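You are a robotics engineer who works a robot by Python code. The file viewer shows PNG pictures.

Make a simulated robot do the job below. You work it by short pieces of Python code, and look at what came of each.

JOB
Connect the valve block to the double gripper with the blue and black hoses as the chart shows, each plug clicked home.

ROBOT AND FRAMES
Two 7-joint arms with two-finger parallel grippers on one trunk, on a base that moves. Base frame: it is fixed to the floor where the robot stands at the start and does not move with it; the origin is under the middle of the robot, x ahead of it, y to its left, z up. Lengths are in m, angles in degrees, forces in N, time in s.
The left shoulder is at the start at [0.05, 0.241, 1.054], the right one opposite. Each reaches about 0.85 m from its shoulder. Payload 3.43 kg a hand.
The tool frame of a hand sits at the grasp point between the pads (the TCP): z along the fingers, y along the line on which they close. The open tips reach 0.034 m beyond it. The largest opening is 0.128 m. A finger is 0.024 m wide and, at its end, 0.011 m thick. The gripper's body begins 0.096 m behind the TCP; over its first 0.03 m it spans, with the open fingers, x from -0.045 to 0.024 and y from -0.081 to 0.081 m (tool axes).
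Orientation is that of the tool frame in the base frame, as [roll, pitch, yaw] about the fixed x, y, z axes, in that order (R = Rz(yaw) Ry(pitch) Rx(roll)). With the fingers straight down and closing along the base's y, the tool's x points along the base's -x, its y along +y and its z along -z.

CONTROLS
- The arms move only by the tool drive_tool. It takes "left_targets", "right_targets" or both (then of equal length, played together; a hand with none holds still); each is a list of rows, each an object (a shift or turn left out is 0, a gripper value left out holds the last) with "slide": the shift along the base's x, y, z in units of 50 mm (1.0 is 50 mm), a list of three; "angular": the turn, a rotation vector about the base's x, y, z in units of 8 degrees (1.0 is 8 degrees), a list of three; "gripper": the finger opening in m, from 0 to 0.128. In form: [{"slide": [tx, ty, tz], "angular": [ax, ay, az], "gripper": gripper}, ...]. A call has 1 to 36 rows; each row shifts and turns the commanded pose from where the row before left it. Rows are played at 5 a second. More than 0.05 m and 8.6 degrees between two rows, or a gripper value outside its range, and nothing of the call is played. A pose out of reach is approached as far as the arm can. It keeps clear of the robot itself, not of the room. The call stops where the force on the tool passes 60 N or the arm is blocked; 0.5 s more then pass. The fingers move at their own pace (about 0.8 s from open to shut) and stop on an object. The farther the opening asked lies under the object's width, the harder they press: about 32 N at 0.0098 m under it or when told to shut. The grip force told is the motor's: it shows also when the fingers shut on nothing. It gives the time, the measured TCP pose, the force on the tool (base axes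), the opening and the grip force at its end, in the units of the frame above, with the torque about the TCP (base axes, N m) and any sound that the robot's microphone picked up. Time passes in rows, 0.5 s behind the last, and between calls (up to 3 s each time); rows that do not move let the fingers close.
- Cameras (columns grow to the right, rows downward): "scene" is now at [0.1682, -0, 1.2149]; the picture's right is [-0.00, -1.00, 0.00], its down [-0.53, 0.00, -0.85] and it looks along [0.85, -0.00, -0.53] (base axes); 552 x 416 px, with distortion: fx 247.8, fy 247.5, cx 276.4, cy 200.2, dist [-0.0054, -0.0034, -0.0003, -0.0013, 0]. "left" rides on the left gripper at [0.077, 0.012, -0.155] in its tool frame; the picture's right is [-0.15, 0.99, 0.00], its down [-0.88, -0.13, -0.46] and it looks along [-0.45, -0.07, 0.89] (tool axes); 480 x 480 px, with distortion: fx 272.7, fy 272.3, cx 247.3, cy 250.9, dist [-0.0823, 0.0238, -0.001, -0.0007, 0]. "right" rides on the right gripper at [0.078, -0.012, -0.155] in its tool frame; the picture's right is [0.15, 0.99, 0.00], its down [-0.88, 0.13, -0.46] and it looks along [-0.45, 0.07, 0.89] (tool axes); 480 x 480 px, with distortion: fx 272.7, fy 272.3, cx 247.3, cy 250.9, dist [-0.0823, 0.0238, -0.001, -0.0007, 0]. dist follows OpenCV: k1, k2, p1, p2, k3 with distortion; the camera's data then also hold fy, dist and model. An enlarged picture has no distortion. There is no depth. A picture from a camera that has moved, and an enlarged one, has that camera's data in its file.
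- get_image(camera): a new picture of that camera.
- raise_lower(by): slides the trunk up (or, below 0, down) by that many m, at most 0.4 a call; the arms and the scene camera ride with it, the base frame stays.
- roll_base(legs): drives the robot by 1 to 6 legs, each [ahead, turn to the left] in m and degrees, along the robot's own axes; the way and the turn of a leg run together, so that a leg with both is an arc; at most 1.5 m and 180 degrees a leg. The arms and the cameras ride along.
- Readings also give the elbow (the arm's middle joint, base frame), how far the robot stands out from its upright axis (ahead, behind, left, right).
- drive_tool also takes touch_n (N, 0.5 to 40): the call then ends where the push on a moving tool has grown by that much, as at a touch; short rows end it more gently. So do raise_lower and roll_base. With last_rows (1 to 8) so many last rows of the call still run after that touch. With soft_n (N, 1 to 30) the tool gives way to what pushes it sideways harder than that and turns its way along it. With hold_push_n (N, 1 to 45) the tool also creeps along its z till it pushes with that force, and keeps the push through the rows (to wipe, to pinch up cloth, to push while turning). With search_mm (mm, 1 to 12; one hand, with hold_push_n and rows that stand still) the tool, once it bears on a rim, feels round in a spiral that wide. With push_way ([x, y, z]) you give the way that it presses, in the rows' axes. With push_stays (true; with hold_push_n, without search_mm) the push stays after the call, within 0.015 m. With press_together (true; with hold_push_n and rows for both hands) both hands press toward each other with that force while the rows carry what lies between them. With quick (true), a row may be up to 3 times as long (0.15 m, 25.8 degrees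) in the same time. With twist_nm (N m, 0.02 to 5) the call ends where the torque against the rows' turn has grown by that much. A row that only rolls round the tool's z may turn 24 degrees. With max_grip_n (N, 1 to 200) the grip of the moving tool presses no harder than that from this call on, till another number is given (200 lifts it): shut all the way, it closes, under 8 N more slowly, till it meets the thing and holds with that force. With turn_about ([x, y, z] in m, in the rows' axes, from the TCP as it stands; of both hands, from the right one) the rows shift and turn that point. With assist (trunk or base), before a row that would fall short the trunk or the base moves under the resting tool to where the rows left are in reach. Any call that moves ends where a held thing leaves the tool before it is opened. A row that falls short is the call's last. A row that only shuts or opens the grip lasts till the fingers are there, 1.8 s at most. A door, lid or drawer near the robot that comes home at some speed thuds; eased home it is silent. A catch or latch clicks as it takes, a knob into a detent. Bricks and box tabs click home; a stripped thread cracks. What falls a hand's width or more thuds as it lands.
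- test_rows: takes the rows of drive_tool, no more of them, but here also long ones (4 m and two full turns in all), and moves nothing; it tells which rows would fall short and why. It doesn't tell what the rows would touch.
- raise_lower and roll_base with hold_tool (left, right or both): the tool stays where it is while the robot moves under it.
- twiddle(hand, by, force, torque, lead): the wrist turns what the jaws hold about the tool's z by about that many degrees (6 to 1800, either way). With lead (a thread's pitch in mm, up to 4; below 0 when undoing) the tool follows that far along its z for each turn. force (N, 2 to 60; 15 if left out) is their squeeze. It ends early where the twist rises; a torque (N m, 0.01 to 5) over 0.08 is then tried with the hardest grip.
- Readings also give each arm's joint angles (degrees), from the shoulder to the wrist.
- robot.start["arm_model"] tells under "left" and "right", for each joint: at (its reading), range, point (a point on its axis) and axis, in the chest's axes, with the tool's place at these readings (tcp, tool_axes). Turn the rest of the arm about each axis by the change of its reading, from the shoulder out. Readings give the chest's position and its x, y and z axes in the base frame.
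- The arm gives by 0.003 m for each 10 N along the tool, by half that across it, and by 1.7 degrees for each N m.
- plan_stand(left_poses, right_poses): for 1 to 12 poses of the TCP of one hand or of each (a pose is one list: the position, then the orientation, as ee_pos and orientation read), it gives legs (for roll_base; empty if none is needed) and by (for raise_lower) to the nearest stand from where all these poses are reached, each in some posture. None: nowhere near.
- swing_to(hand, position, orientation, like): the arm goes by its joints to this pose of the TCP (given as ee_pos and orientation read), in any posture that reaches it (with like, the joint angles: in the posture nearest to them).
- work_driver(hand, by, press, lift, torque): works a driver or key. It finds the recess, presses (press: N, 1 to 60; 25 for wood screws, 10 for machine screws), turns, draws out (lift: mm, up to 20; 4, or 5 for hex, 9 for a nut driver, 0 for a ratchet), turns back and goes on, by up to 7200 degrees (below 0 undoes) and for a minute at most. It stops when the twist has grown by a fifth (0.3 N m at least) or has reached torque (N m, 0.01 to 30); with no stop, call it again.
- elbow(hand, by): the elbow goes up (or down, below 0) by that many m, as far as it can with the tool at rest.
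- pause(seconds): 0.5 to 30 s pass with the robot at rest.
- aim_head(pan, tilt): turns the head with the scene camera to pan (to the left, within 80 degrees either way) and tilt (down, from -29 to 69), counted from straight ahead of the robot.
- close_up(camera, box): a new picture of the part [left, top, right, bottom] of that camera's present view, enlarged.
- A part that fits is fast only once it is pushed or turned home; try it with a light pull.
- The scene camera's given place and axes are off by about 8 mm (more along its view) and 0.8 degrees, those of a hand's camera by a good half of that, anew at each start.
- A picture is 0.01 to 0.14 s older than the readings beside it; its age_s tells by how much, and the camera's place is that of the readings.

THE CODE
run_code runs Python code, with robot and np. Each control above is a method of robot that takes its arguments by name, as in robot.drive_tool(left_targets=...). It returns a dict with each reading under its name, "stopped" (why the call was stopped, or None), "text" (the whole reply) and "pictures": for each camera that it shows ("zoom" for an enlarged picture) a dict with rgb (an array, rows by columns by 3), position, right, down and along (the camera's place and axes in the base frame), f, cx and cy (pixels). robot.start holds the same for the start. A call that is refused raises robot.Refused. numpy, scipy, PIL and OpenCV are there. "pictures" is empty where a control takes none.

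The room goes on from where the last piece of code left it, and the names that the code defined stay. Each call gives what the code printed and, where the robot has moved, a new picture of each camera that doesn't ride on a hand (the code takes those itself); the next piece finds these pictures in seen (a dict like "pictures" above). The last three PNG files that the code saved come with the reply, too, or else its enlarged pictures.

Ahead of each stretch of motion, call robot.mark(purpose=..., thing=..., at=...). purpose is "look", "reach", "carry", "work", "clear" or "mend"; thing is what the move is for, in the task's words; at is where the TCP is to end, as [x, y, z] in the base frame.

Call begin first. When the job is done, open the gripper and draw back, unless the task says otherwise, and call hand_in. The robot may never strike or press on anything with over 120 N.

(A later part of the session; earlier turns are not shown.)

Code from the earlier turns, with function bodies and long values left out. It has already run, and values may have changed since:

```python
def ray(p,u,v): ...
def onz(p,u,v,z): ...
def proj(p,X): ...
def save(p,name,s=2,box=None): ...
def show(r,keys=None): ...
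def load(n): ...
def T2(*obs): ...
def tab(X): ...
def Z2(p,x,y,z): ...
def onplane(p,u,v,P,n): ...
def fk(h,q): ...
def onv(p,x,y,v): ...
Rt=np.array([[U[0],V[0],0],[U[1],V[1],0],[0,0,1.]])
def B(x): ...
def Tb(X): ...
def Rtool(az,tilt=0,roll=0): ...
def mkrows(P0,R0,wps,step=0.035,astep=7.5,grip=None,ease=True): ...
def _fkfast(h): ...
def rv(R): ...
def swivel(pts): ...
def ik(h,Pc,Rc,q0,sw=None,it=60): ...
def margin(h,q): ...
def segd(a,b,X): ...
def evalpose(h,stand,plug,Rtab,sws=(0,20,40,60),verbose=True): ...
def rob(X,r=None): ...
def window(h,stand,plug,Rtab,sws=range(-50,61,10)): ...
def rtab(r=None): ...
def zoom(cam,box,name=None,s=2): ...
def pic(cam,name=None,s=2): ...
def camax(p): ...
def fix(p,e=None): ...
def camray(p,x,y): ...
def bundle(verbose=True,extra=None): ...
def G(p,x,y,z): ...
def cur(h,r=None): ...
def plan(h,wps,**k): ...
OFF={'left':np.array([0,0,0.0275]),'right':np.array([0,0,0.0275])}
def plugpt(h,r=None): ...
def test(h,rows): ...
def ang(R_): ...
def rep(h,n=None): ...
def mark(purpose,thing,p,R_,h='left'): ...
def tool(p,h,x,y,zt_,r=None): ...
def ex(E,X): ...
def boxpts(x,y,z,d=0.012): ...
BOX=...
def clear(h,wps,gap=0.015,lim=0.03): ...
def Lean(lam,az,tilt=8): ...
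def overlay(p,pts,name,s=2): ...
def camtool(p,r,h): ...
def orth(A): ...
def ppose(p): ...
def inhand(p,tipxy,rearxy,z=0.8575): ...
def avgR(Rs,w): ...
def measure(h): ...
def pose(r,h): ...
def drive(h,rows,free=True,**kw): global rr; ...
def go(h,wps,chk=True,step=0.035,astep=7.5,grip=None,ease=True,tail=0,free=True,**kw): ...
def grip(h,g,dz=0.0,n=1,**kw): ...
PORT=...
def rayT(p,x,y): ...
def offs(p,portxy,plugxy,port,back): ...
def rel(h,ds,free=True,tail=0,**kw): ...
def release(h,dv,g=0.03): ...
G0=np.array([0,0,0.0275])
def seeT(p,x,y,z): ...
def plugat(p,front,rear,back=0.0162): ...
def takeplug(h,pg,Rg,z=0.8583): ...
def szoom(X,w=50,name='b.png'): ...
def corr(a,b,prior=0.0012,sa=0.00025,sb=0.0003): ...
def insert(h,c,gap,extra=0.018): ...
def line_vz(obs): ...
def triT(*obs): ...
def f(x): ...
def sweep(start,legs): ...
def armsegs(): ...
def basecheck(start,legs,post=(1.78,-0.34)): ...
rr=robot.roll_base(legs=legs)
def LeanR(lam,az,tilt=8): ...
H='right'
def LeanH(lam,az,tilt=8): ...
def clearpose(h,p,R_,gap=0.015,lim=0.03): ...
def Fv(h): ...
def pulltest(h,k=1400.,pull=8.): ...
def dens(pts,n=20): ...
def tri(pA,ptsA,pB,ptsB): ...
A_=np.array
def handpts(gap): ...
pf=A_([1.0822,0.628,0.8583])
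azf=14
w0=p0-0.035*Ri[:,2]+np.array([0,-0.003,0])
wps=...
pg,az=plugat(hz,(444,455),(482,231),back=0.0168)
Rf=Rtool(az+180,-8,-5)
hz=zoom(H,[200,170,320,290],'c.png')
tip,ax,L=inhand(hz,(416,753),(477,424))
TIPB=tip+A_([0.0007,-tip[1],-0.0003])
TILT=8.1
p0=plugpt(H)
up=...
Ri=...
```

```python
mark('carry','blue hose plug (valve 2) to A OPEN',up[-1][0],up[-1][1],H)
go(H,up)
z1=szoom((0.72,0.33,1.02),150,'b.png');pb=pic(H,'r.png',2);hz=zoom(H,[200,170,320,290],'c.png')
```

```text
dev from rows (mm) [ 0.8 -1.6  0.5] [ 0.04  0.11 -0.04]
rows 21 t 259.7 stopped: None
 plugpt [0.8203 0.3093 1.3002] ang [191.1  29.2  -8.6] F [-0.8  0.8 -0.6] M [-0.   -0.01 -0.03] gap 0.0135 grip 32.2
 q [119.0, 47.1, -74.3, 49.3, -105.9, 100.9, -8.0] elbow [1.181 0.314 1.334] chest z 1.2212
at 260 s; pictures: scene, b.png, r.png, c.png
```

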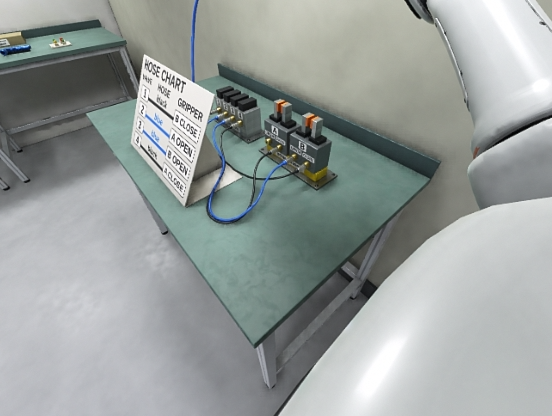

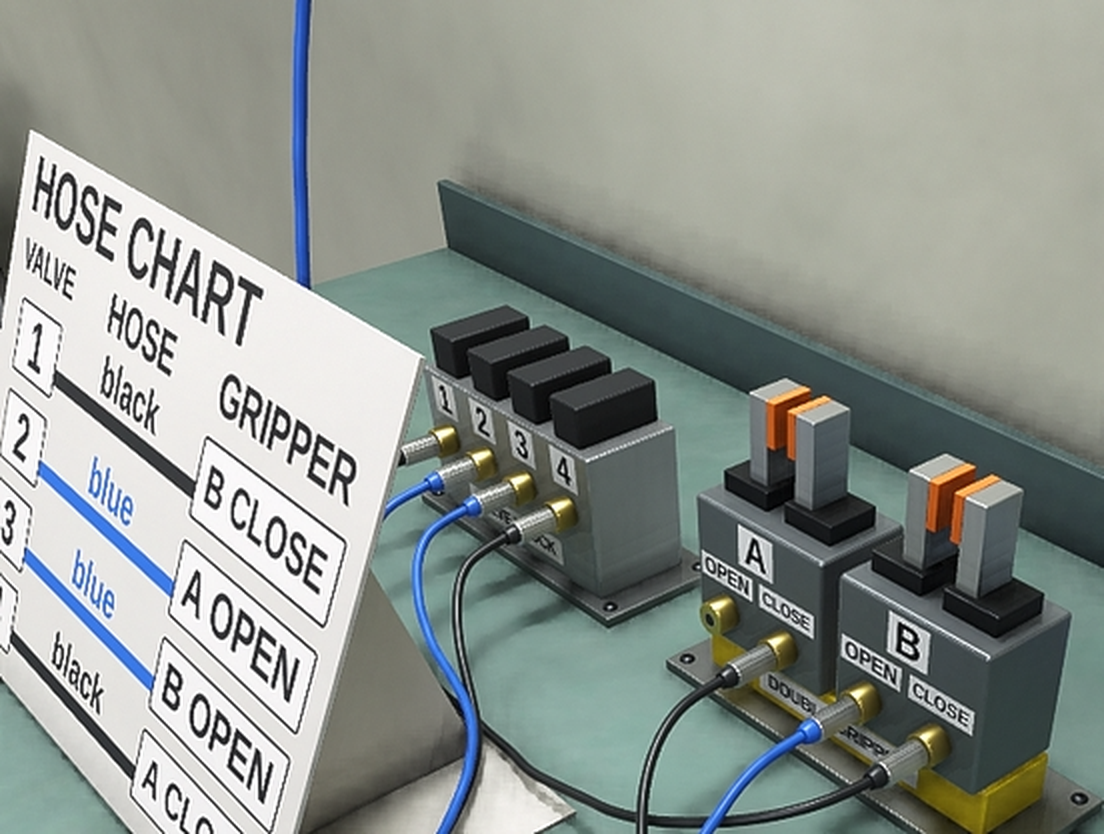

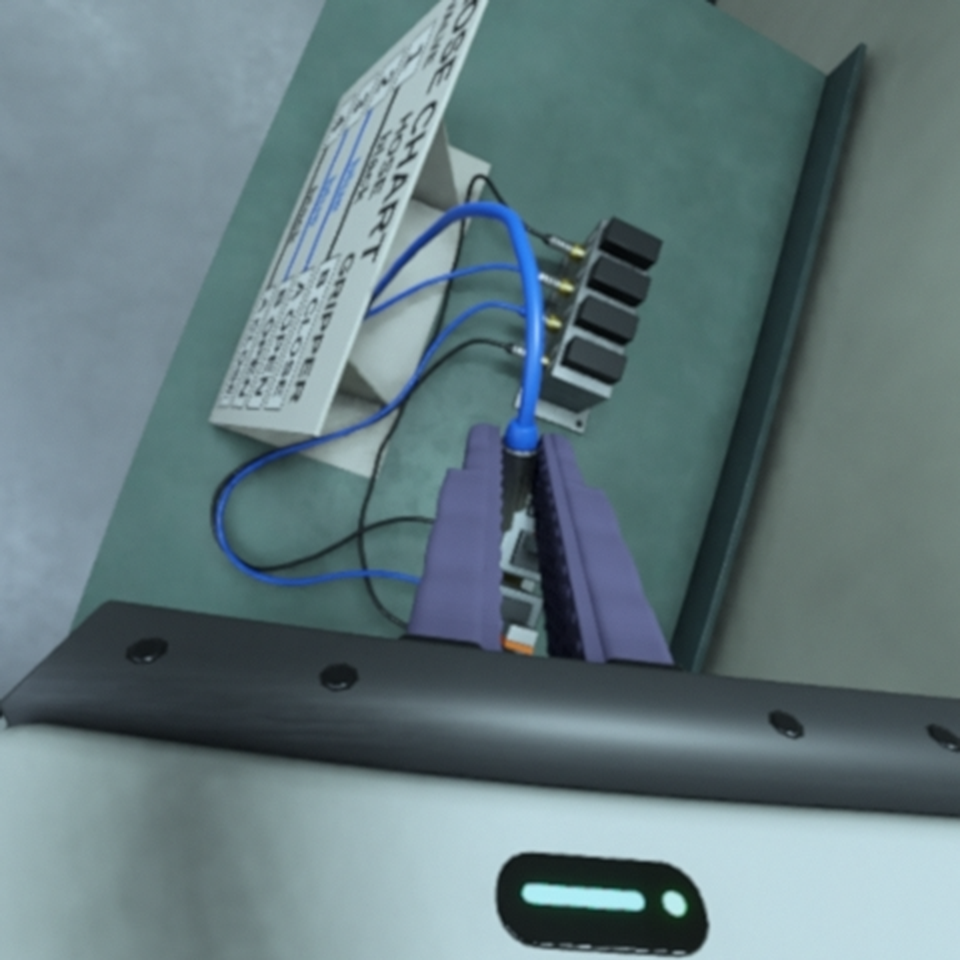

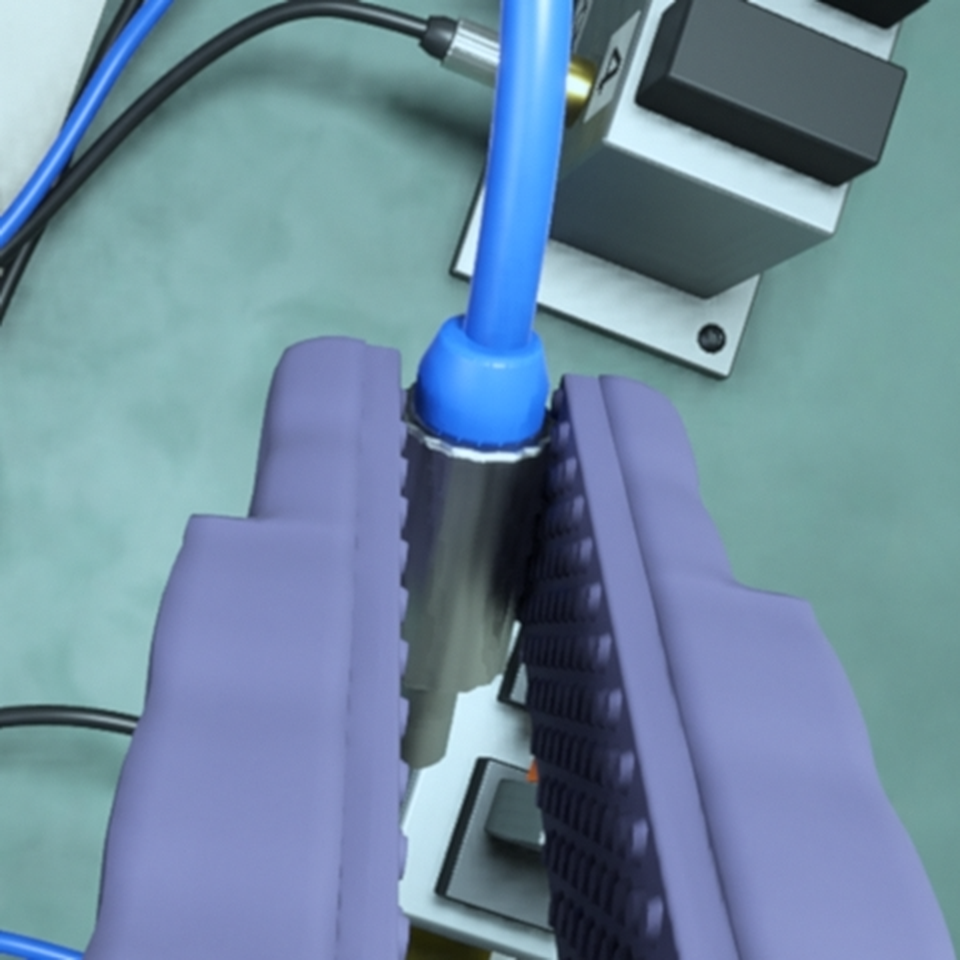

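```python
lam=28
Ri=LeanH(lam,90,TILT);dtip=Ri@(TIPB-G0);pre=PORT['AO']+A_([-0.0014,0,0.0002])
dn=[(A_([0.95,0.31,1.23]),LeanH(28,12)),(A_([1.06,0.26,1.05]),LeanH(10,12)),(A_([1.04,0.215,0.985]),LeanH(5,42)),(A_([0.92,0.275,0.975]),LeanH(lam-8,80)),(pre-dtip+[0.014,-0.014,0.03],Ri),(pre-dtip+[0,-0.006,0],Ri)]
clear(H,dn,gap=0.0135)
mark('carry','blue hose plug (valve 2) to A OPEN',dn[-1][0],Ri,H)
ok=go(H,dn,tail=1)
OFF[H]=TIPB.copy();print(plugpt(H))
h7=zoom(H,[210,215,300,305],'a.png'); sz7=szoom(PORT['AO']-[0,0.015,0],36)
p2=pic(H,'r.png',2)
```

```text
clear {('finger', 'boss4'): (0.023, 1.0), ('finger', 'boss5'): (0.028, 1.0), ('finger', 'plugAC'): (0.011, 1.0), ('plug', 'jaws'): (0.029, 1.0), ('cam', 'chart'): (0.018, 1.0)}
 dev from rows (mm) [-1.2  0.2 -0.2] [0.15 0.3  0.17]
rows 27 t 265.4 stopped: None
 plugpt [0.7899 0.3382 0.9131] ang [270.1  -8.2 -28.1] F [ 0.6 -0.4 -0.2] M [-0.02  0.03  0.03] gap 0.0135 grip 31.6
 q [80.0, 60.1, -90.1, 68.7, -109.8, 55.9, -65.8] elbow [1.202 0.358 1.195] chest z 1.2247
[0.7887 0.3684 0.911 ]
at 267 s; pictures: scene, a.png, b.png, r.png
```

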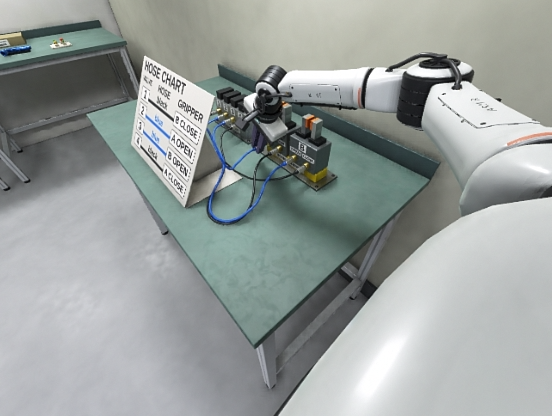

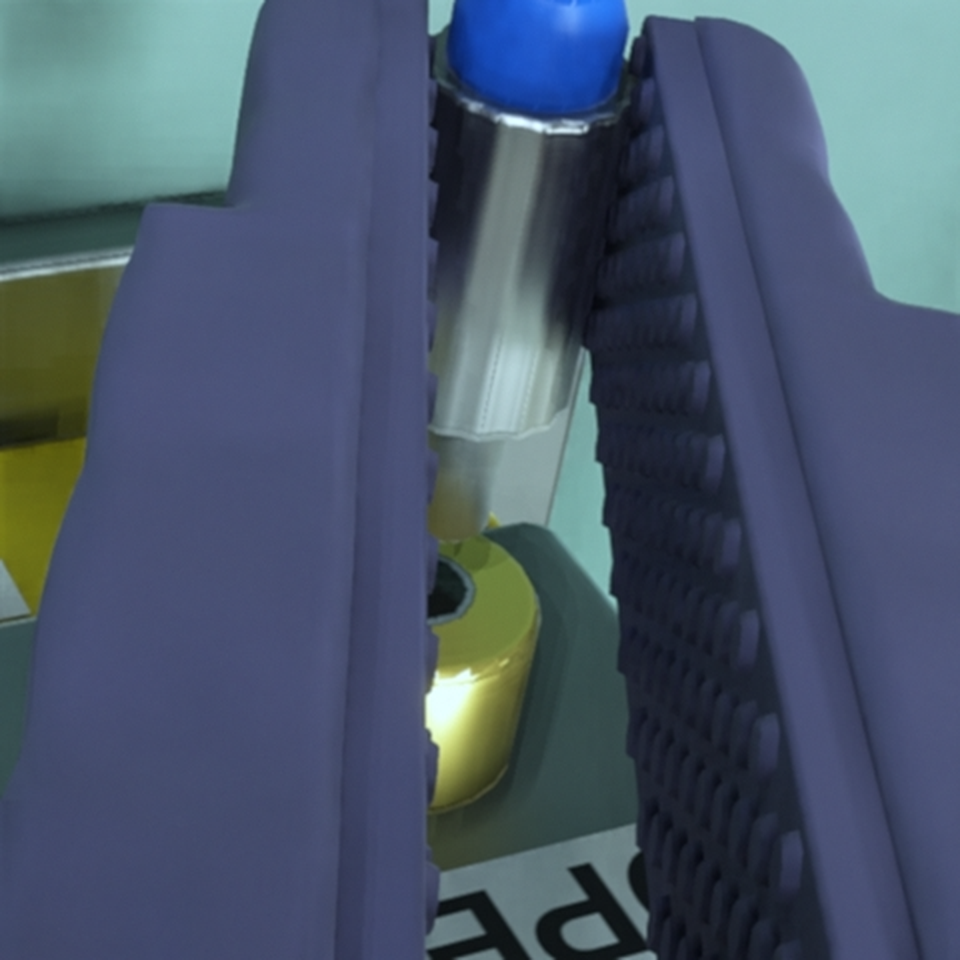

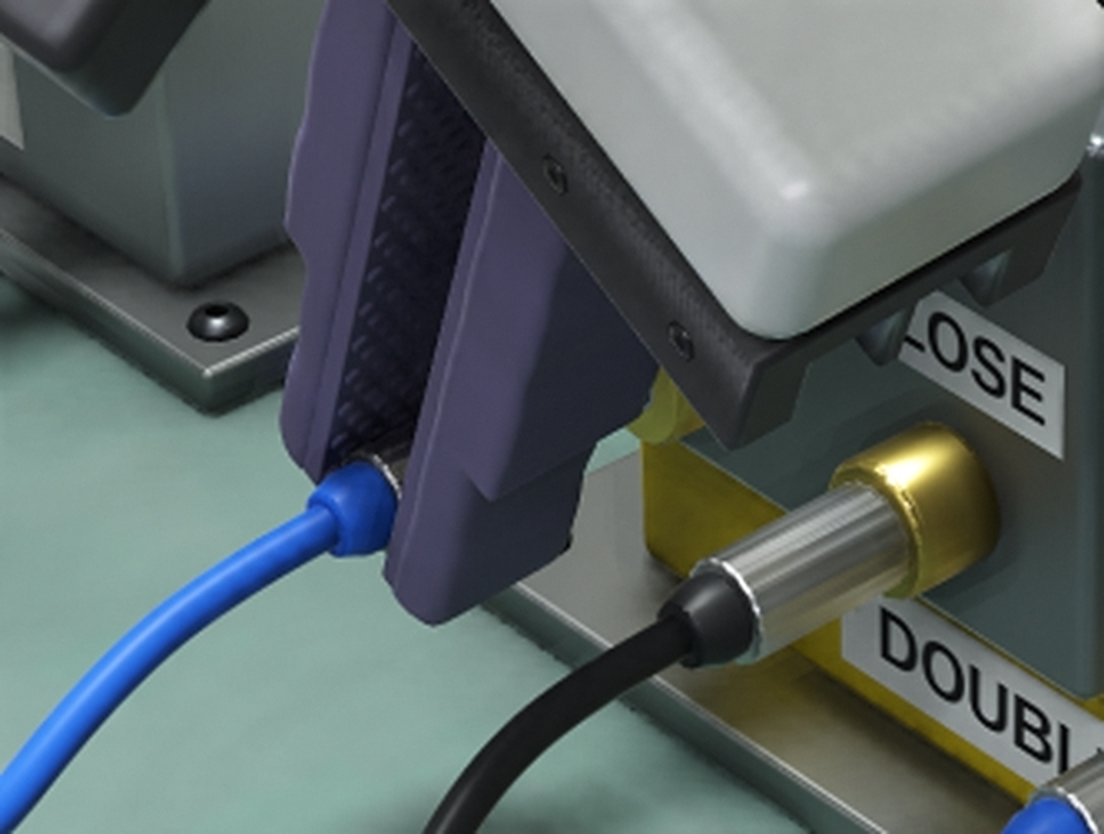

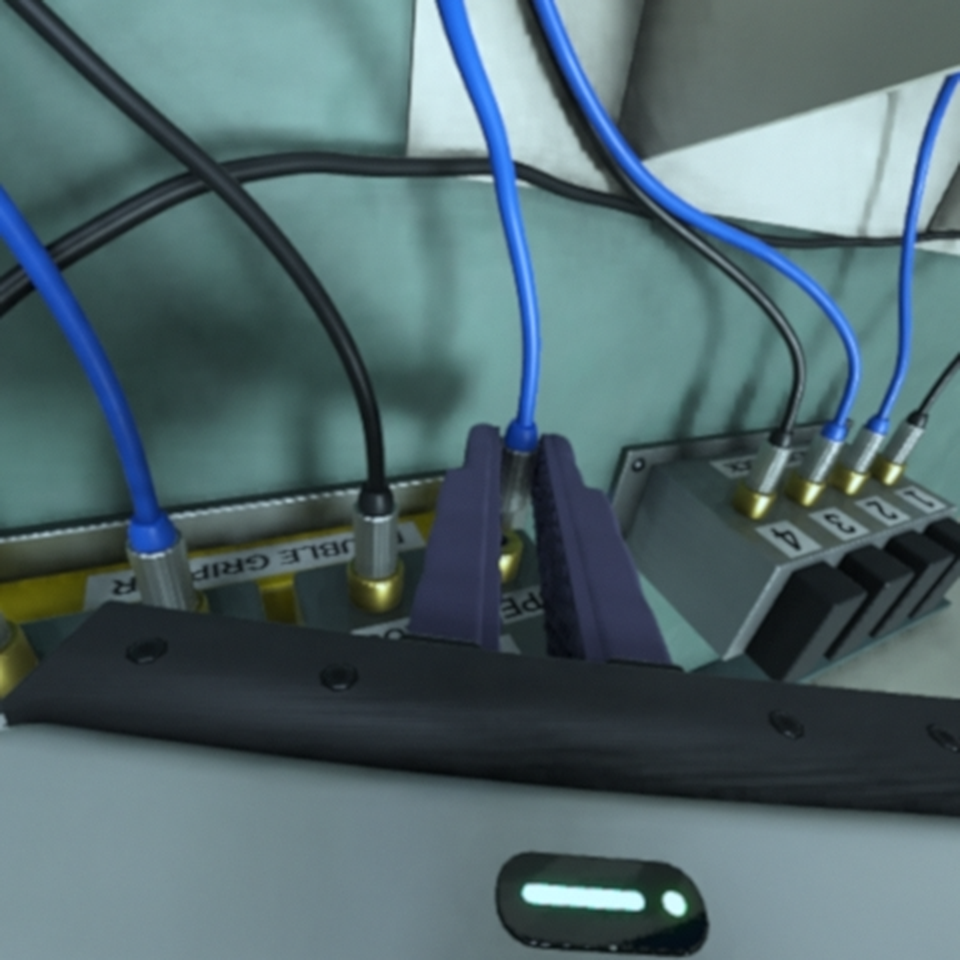

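```python
f=fix(sz7)
print(proj(f,B(PORT['AO']))[0]*2, proj(f,B(PORT['AO']-A_([0,0,0.0105])))[0]*2, proj(f,B(PORT['AC']-A_([0,0.035,0])))[0]*2)
a=offs(h7,(419,586),(449,523),PORT['AO'],0.006)
for hp in [(637,381),tuple(proj(f,B(PORT['AO']))[0]*2+A_([-2.3,2.7]))]:
    b=offs(sz7,hp,(324,520),PORT['AO'],0.054);c=corr(a,b,sb=0.0005)
```

```text
[634.1352 375.4998] [636.9599 440.792 ] [673.0579 631.9321]
(array([ 0.8325, -0.5541]), -0.0013057764054338638, np.float64(-0.0064172835532066985)) (array([ 0.6315, -0.7754]), -0.001420900310813349, np.float64(-0.053561122887762824)) offset du,dz [-0.0009  0.0009]
(array([ 0.8325, -0.5541]), -0.0013057764054338638, np.float64(-0.0064172835532066985)) (array([ 0.6308, -0.776 ]), -0.000780184368044858, np.float64(-0.05299674625007467)) offset du,dz [-0.0012  0.0003]
at 267 s; pictures: none, as the robot has not moved
```

```python
mark('work','press blue plug home in A OPEN',plugpt(H)+np.array([0.0011,0.0187,-0.0005]),Ri,H)
insert(H,(0.0011,-0.0005),0.006,extra=0.012)
print(rr.get('heard'))
z=zoom(H,[200,170,320,290],'c.png');sz=szoom(PORT['AO']-[0,0.015,0],60)
```

```text
rows 11 t 269.2 stopped: None
 plugpt [0.7885 0.3854 0.9111] ang [270.3  -6.7 -28. ] F [  5.9 -14.6   1.1] M [-0.41 -0.13  0.08] gap 0.0136 grip 32.0
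 q [79.3, 61.3, -88.8, 65.6, -105.6, 54.8, -71.9] elbow [1.209 0.365 1.197] chest z 1.2263
 > heard snap
snap
at 269 s; pictures: scene, c.png, b.png
```

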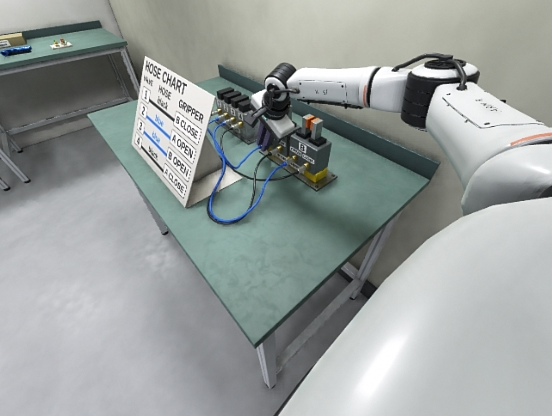

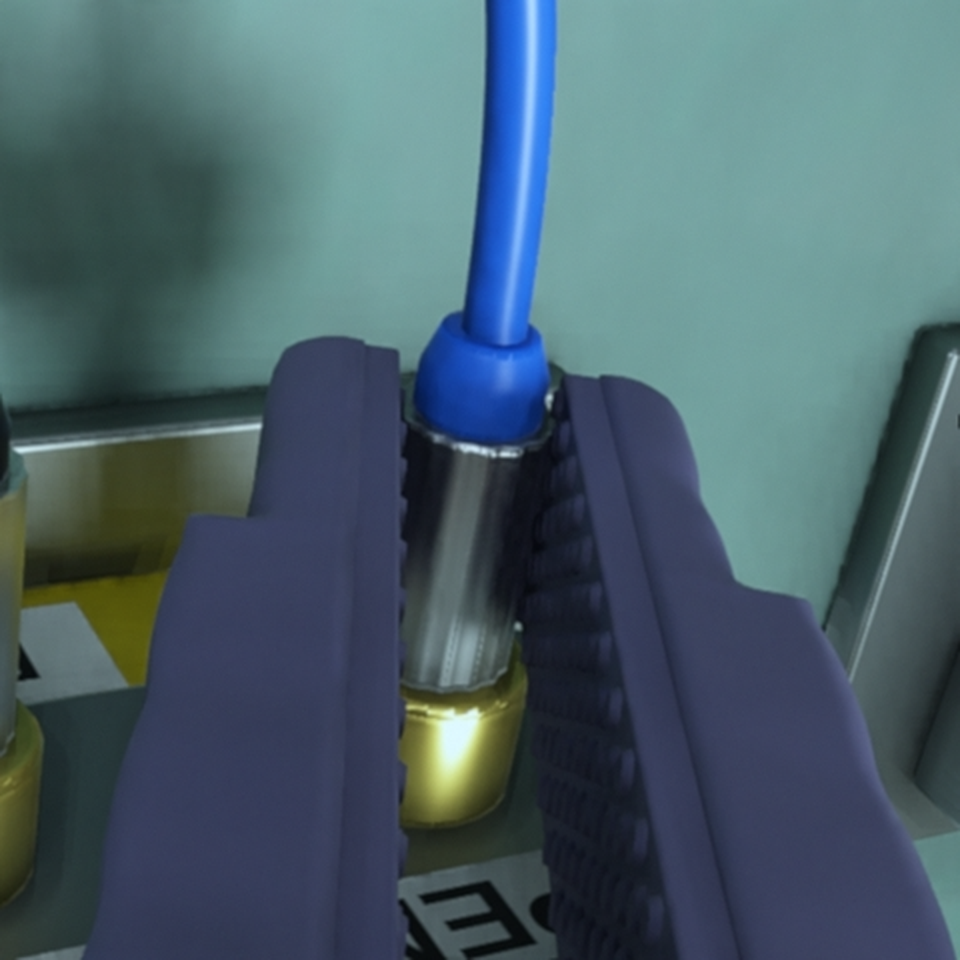

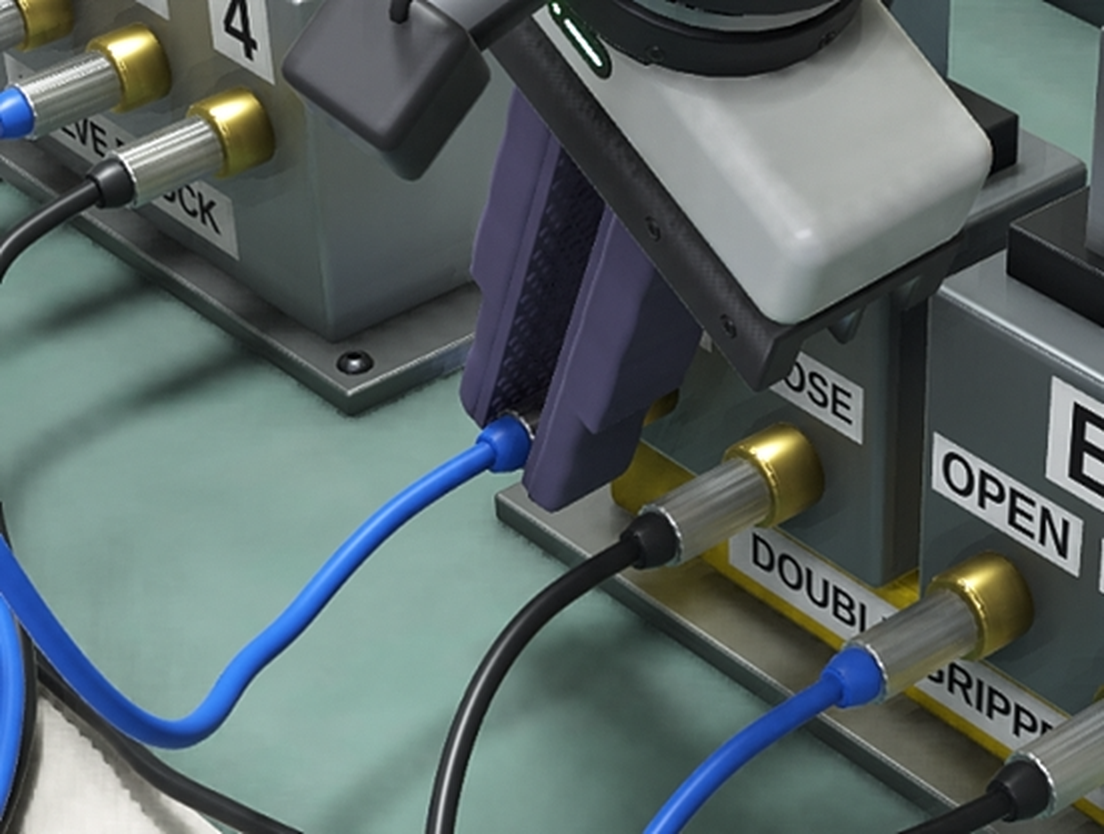

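```python
mark('work','light pull on the A OPEN plug',plugpt(H),Ri,H)
F=pulltest(H,pull=9.)
print(rr.get('heard'))
z=zoom(H,[200,170,320,290],'c.png');pb=pic(H,'r.png',2)
OFF[H]=G0.copy();p0=plugpt(H)
w0=p0-0.035*Ri[:,2]+np.array([0,-0.003,0])
out=[(w0,Ri),(A_([0.87,0.335,1.01]),LeanH(22,88)),(A_([1.00,0.30,1.07]),LeanH(10,70)),(A_([1.13,0.26,1.10]),LeanH(0,50))]
clear(H,out,gap=0.024);print(test(H,plan(H,out)))
```

```text
rows 7 t 270.6 stopped: None
 plugpt [0.7897 0.3848 0.9108] ang [270.2  -8.6 -28.5] F [-1.6  2.9  3.4] M [0.09 0.06 0.07] gap 0.0136 grip 32.1
 q [79.4, 61.3, -89.4, 67.5, -109.1, 55.2, -68.1] elbow [1.208 0.365 1.196] chest z 1.2247
 > left_mean force [0.22, 0.13, -0.33]
 > right_mean force [0.48, 3.12, 3.28]
pull force [-1.2  2.9  3.3]
None
clear {('finger', 'grip'): (0.021, 0.03), ('finger', 'jaws'): (0.029, 0.03), ('finger', 'boss4'): (0.009, 0.03), ('finger', 'boss5'): (0.013, 0.03), ('finger', 'jawbase'): (0.027, 0.03), ('finger', 'plugAC'): (0.011, 0.06), ('plug', 'jaws'): (0.015, 0.03), ('cam', 'chart'): (0.026, 0.03)}
every row is in reach
at 271 s; pictures: scene, c.png, r.png
```

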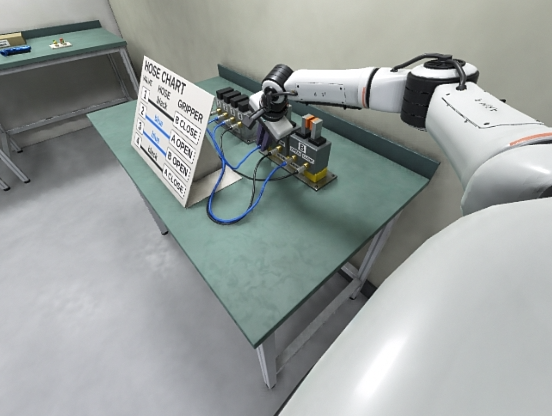

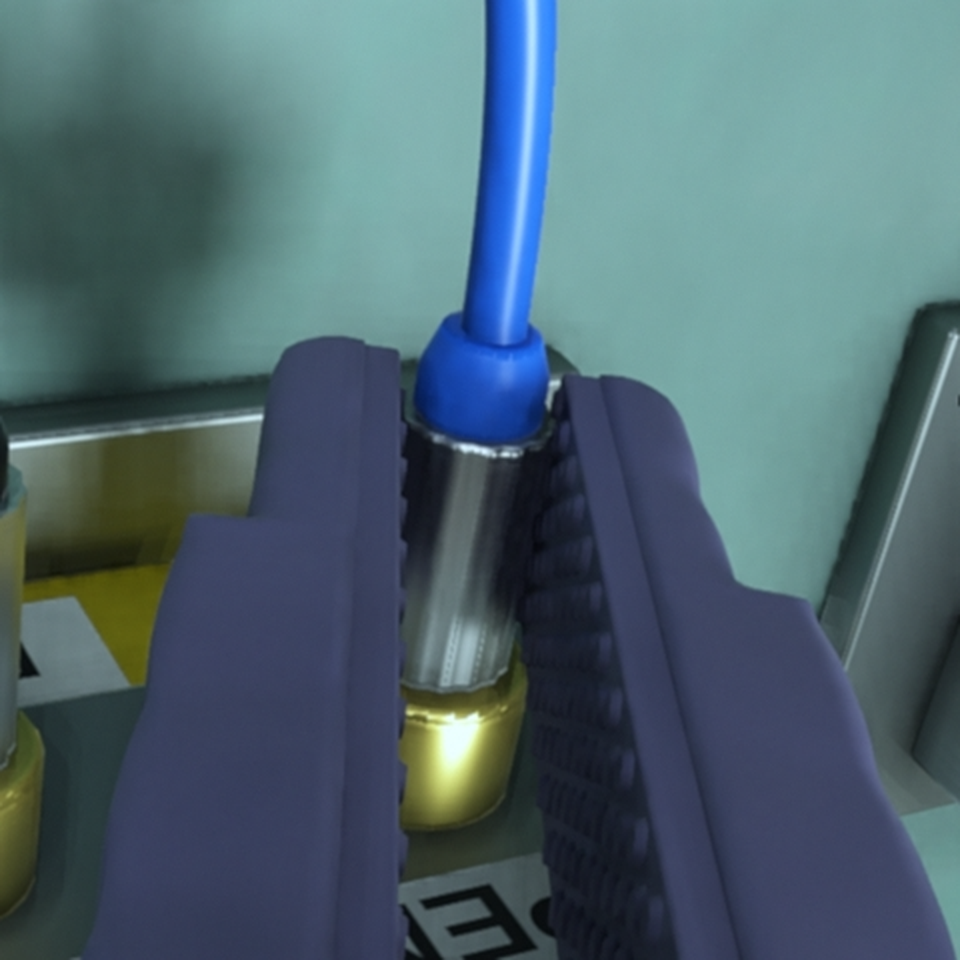

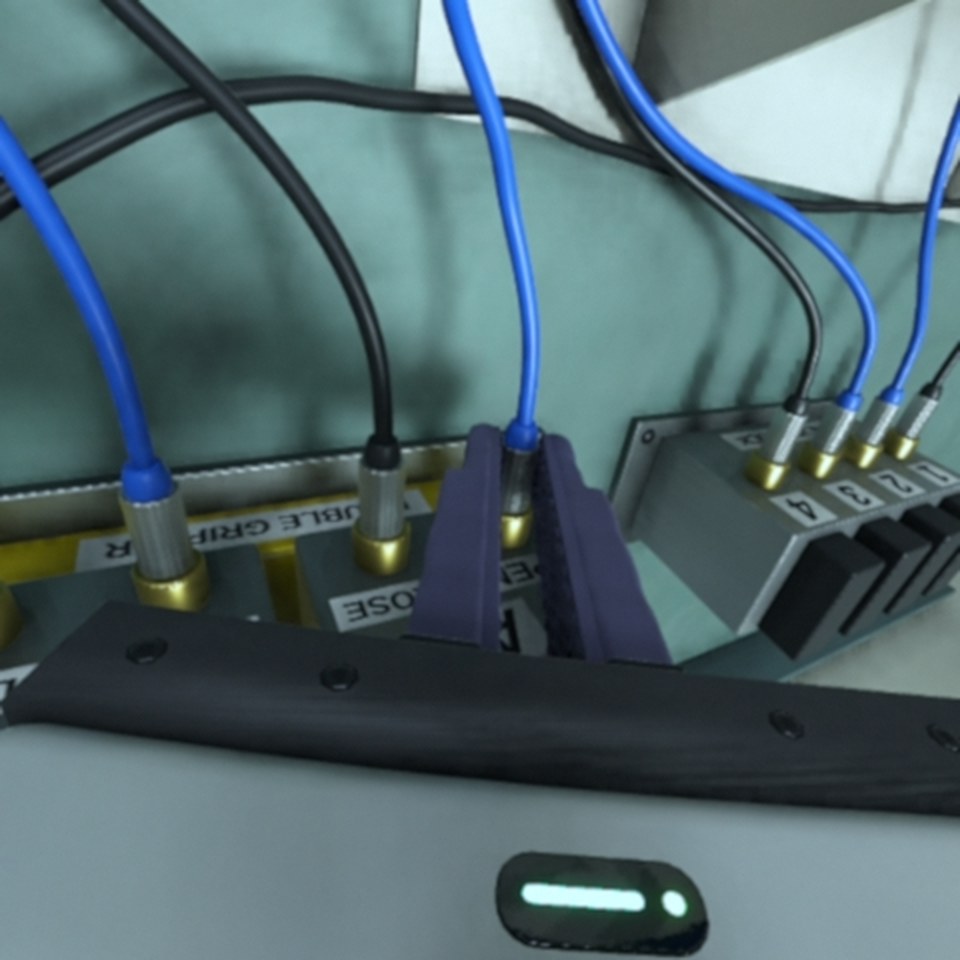

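```python
rel(H,[(0,-0.0015,0)]*3,free=False,tail=2)
F=Rt.T@np.array(rr[H+'_mean force']);print(F.round(1),rr.get('heard'))
z=zoom(H,[200,170,320,290],'c.png')
```

```text
rows 5 t 271.7 stopped: None
 plugpt [0.7909 0.3554 0.9125] ang [270.2  -9.1 -28.5] F [-1.5  8.6  3.9] M [ 0.28  0.11 -0.01] gap 0.0136 grip 31.8
 q [79.5, 61.1, -89.5, 67.8, -110.0, 55.5, -67.1] elbow [1.205 0.362 1.193] chest z 1.2247
 > left_mean force [0.17, -0.22, 0.44]
 > right_mean force [2.72, 8.04, 4.02]
[-1.9  8.3  4. ] None
at 272 s; pictures: scene, c.png
```

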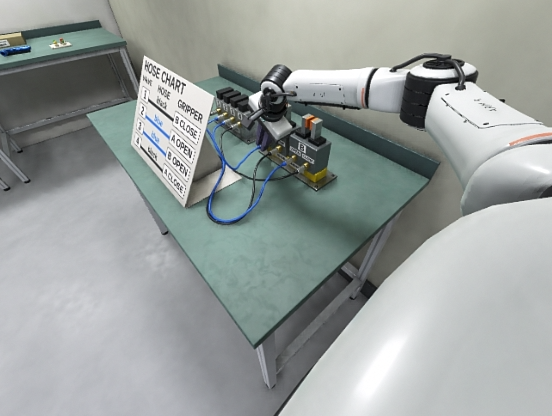

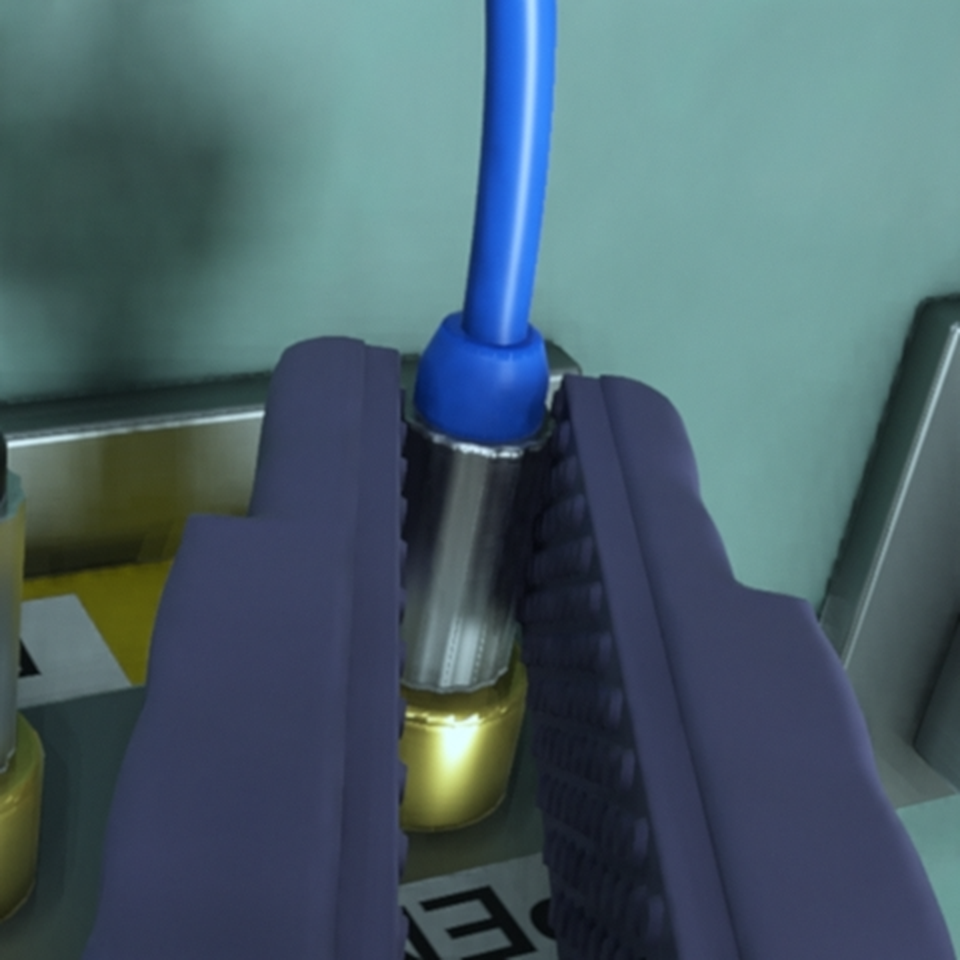

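```python
fin=(A_([1.12,0.34,1.12]),LeanH(0,55))
mark('clear','blue hose plug in A OPEN',fin[0],fin[1],H)
release(H,0.007,g=0.023)
p0=plugpt(H);w0=p0-0.035*Ri[:,2]+np.array([0,-0.003,0])
go(H,[(w0,Ri)],step=0.018,ease=False)
pa=pic(H,'r.png',2)
out=[(A_([0.87,0.335,1.01]),LeanH(22,88)),(A_([1.00,0.315,1.08]),LeanH(10,72)),fin]
clear(H,out,gap=0.05)
go(H,out,grip=0.06)
z1=szoom((0.72,0.30,0.92),135,'b.png');z2=szoom((0.875,0.365,0.915),62,'c.png')
```

```text
rows 3 t 272.8 stopped: None
 plugpt [0.7904 0.355  0.9114] ang [269.9  -8.1 -28. ] F [-0.4 -0.7  0.8] M [0.01 0.01 0.01] gap 0.0225 grip 0.0
 q [79.3, 60.8, -89.1, 66.5, -108.2, 55.5, -69.0] elbow [1.206 0.361 1.193] chest z 1.2246
 > left_mean force [0.28, -0.07, 0.03]
 > right_mean force [0.25, 0.1, 1.54]
 dev from rows (mm) [ 1.1 -0.8  0.7] [ 0.06  0.13 -0.05]
rows 2 t 273.6 stopped: None
 plugpt [0.8071 0.3468 0.9423] ang [270.   -8.1 -28.1] F [-0.4 -1.5  0. ] M [ 0.03 -0.01  0.01] gap 0.0225 grip 0.0
 q [82.2, 64.9, -88.3, 74.9, -110.0, 60.3, -65.5] elbow [1.225 0.378 1.205] chest z 1.2247
clear {('finger', 'grip'): (0.028, 0.03), ('finger', 'boss5'): (0.017, 0.03), ('finger', 'plugAC'): (0.009, 0.03), ('plug', 'jaws'): (0.024, 0.03)}
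NOT MOVED right hand would fall short: row 11, 12 (row 11: joint 1, 3, 6 at its end (1 is at the shoulder); short by 0.008 m and 1.0 degrees; another posture of the arm reaches the last pose; with assist the robot looks for a place from which the rows are in reach)
at 274 s; pictures: scene, r.png, b.png, c.png
```

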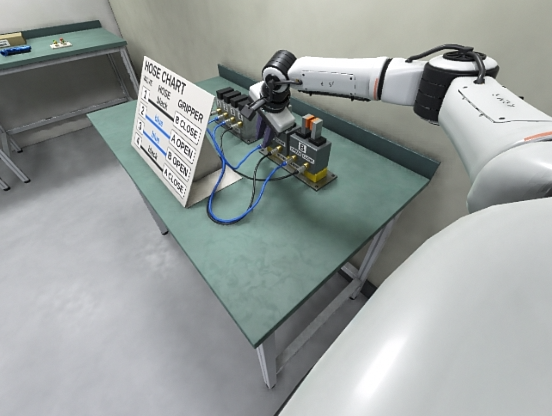

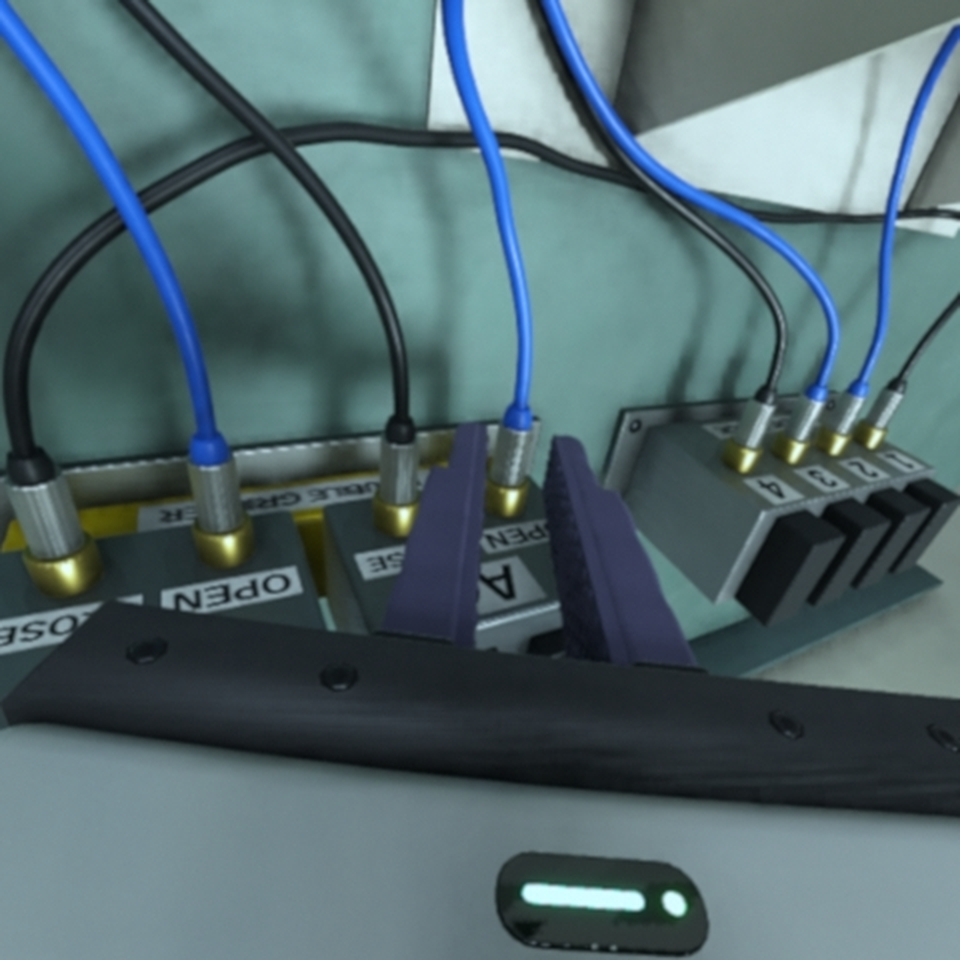

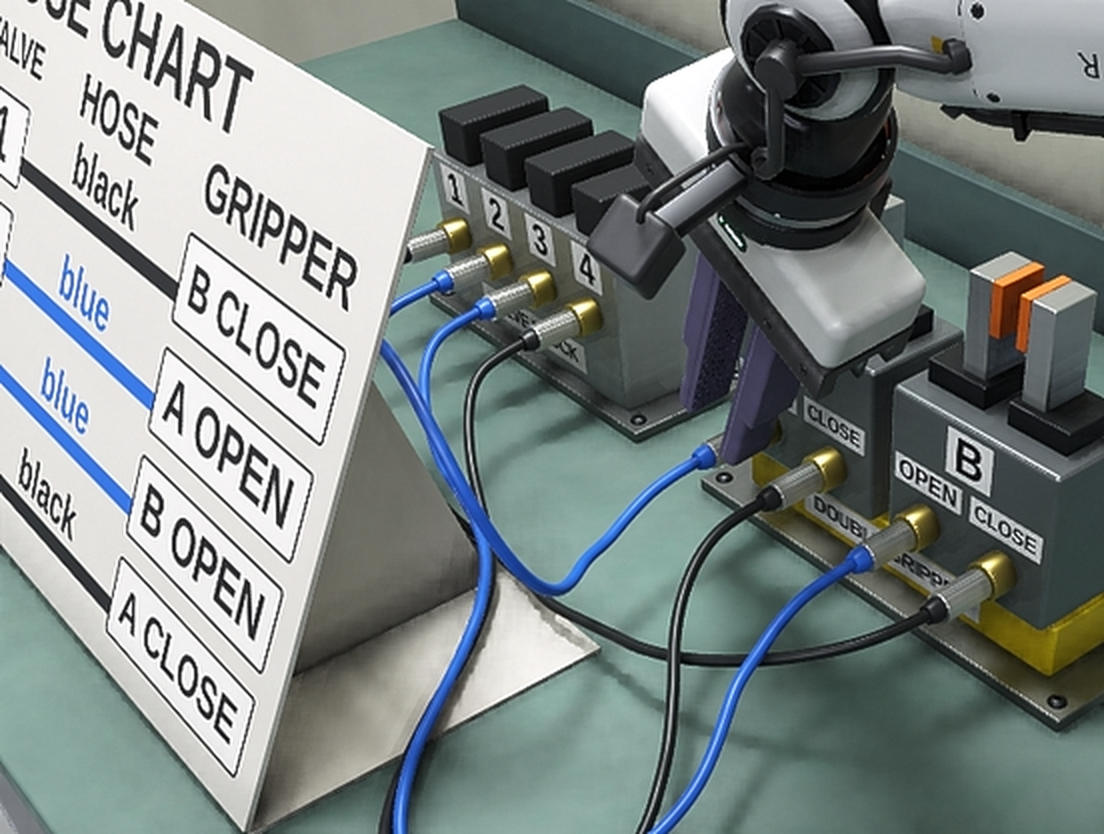

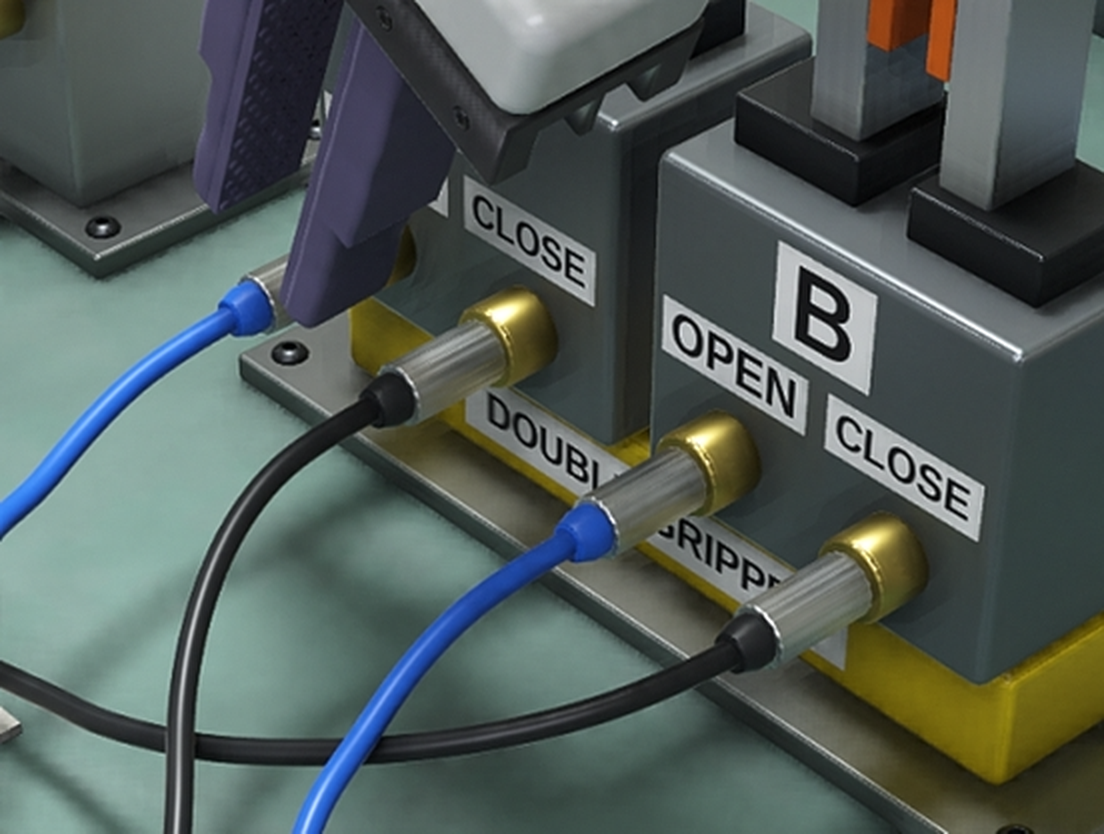

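```python
cands=[(A_([1.06,0.30,1.14]),LeanH(22,60)),(A_([1.04,0.30,1.12]),LeanH(20,65)),(A_([1.02,0.30,1.10]),LeanH(18,70)),(A_([1.10,0.26,1.07]),LeanH(0,50))]
for fin in cands:
    out=[(A_([0.87,0.335,1.01]),LeanH(24,88)),fin]
    t=test(H,plan(H,out,grip=0.06));print(fin[0],t[:100])
    if t.startswith('every'):break
clear(H,out,gap=0.05)
mark('clear','blue hose plug in A OPEN',fin[0],fin[1],H)
go(H,out,grip=0.06)
z1=szoom((0.72,0.30,0.92),135,'b.png');z2=szoom((0.56,0.36,0.915),44,'c.png');pa=pic(H,'r.png',2)
```

```text
[1.06 0.3  1.14] every row is in reach
clear {('finger', 'grip'): (0.028, 0.04), ('finger', 'boss5'): (0.017, 0.04), ('finger', 'plugAC'): (0.009, 0.04), ('plug', 'jaws'): (0.024, 0.04)}
 dev from rows (mm) [ 1.   0.8 -0.5] [0.16 0.4  0.  ]
rows 11 t 276.3 stopped: None
 plugpt [1.0604 0.3004 1.1398] ang [238.1   3.5 -19.1] F [ 0.8 -1.1  0.3] M [ 0.   -0.02  0.  ] gap 0.0595 grip 0.0
 q [102.0, 89.9, -67.6, 120.4, -89.5, 109.2, -24.3] elbow [1.349 0.427 1.238] chest z 1.2247
at 276 s; pictures: scene, b.png, c.png, r.png
```

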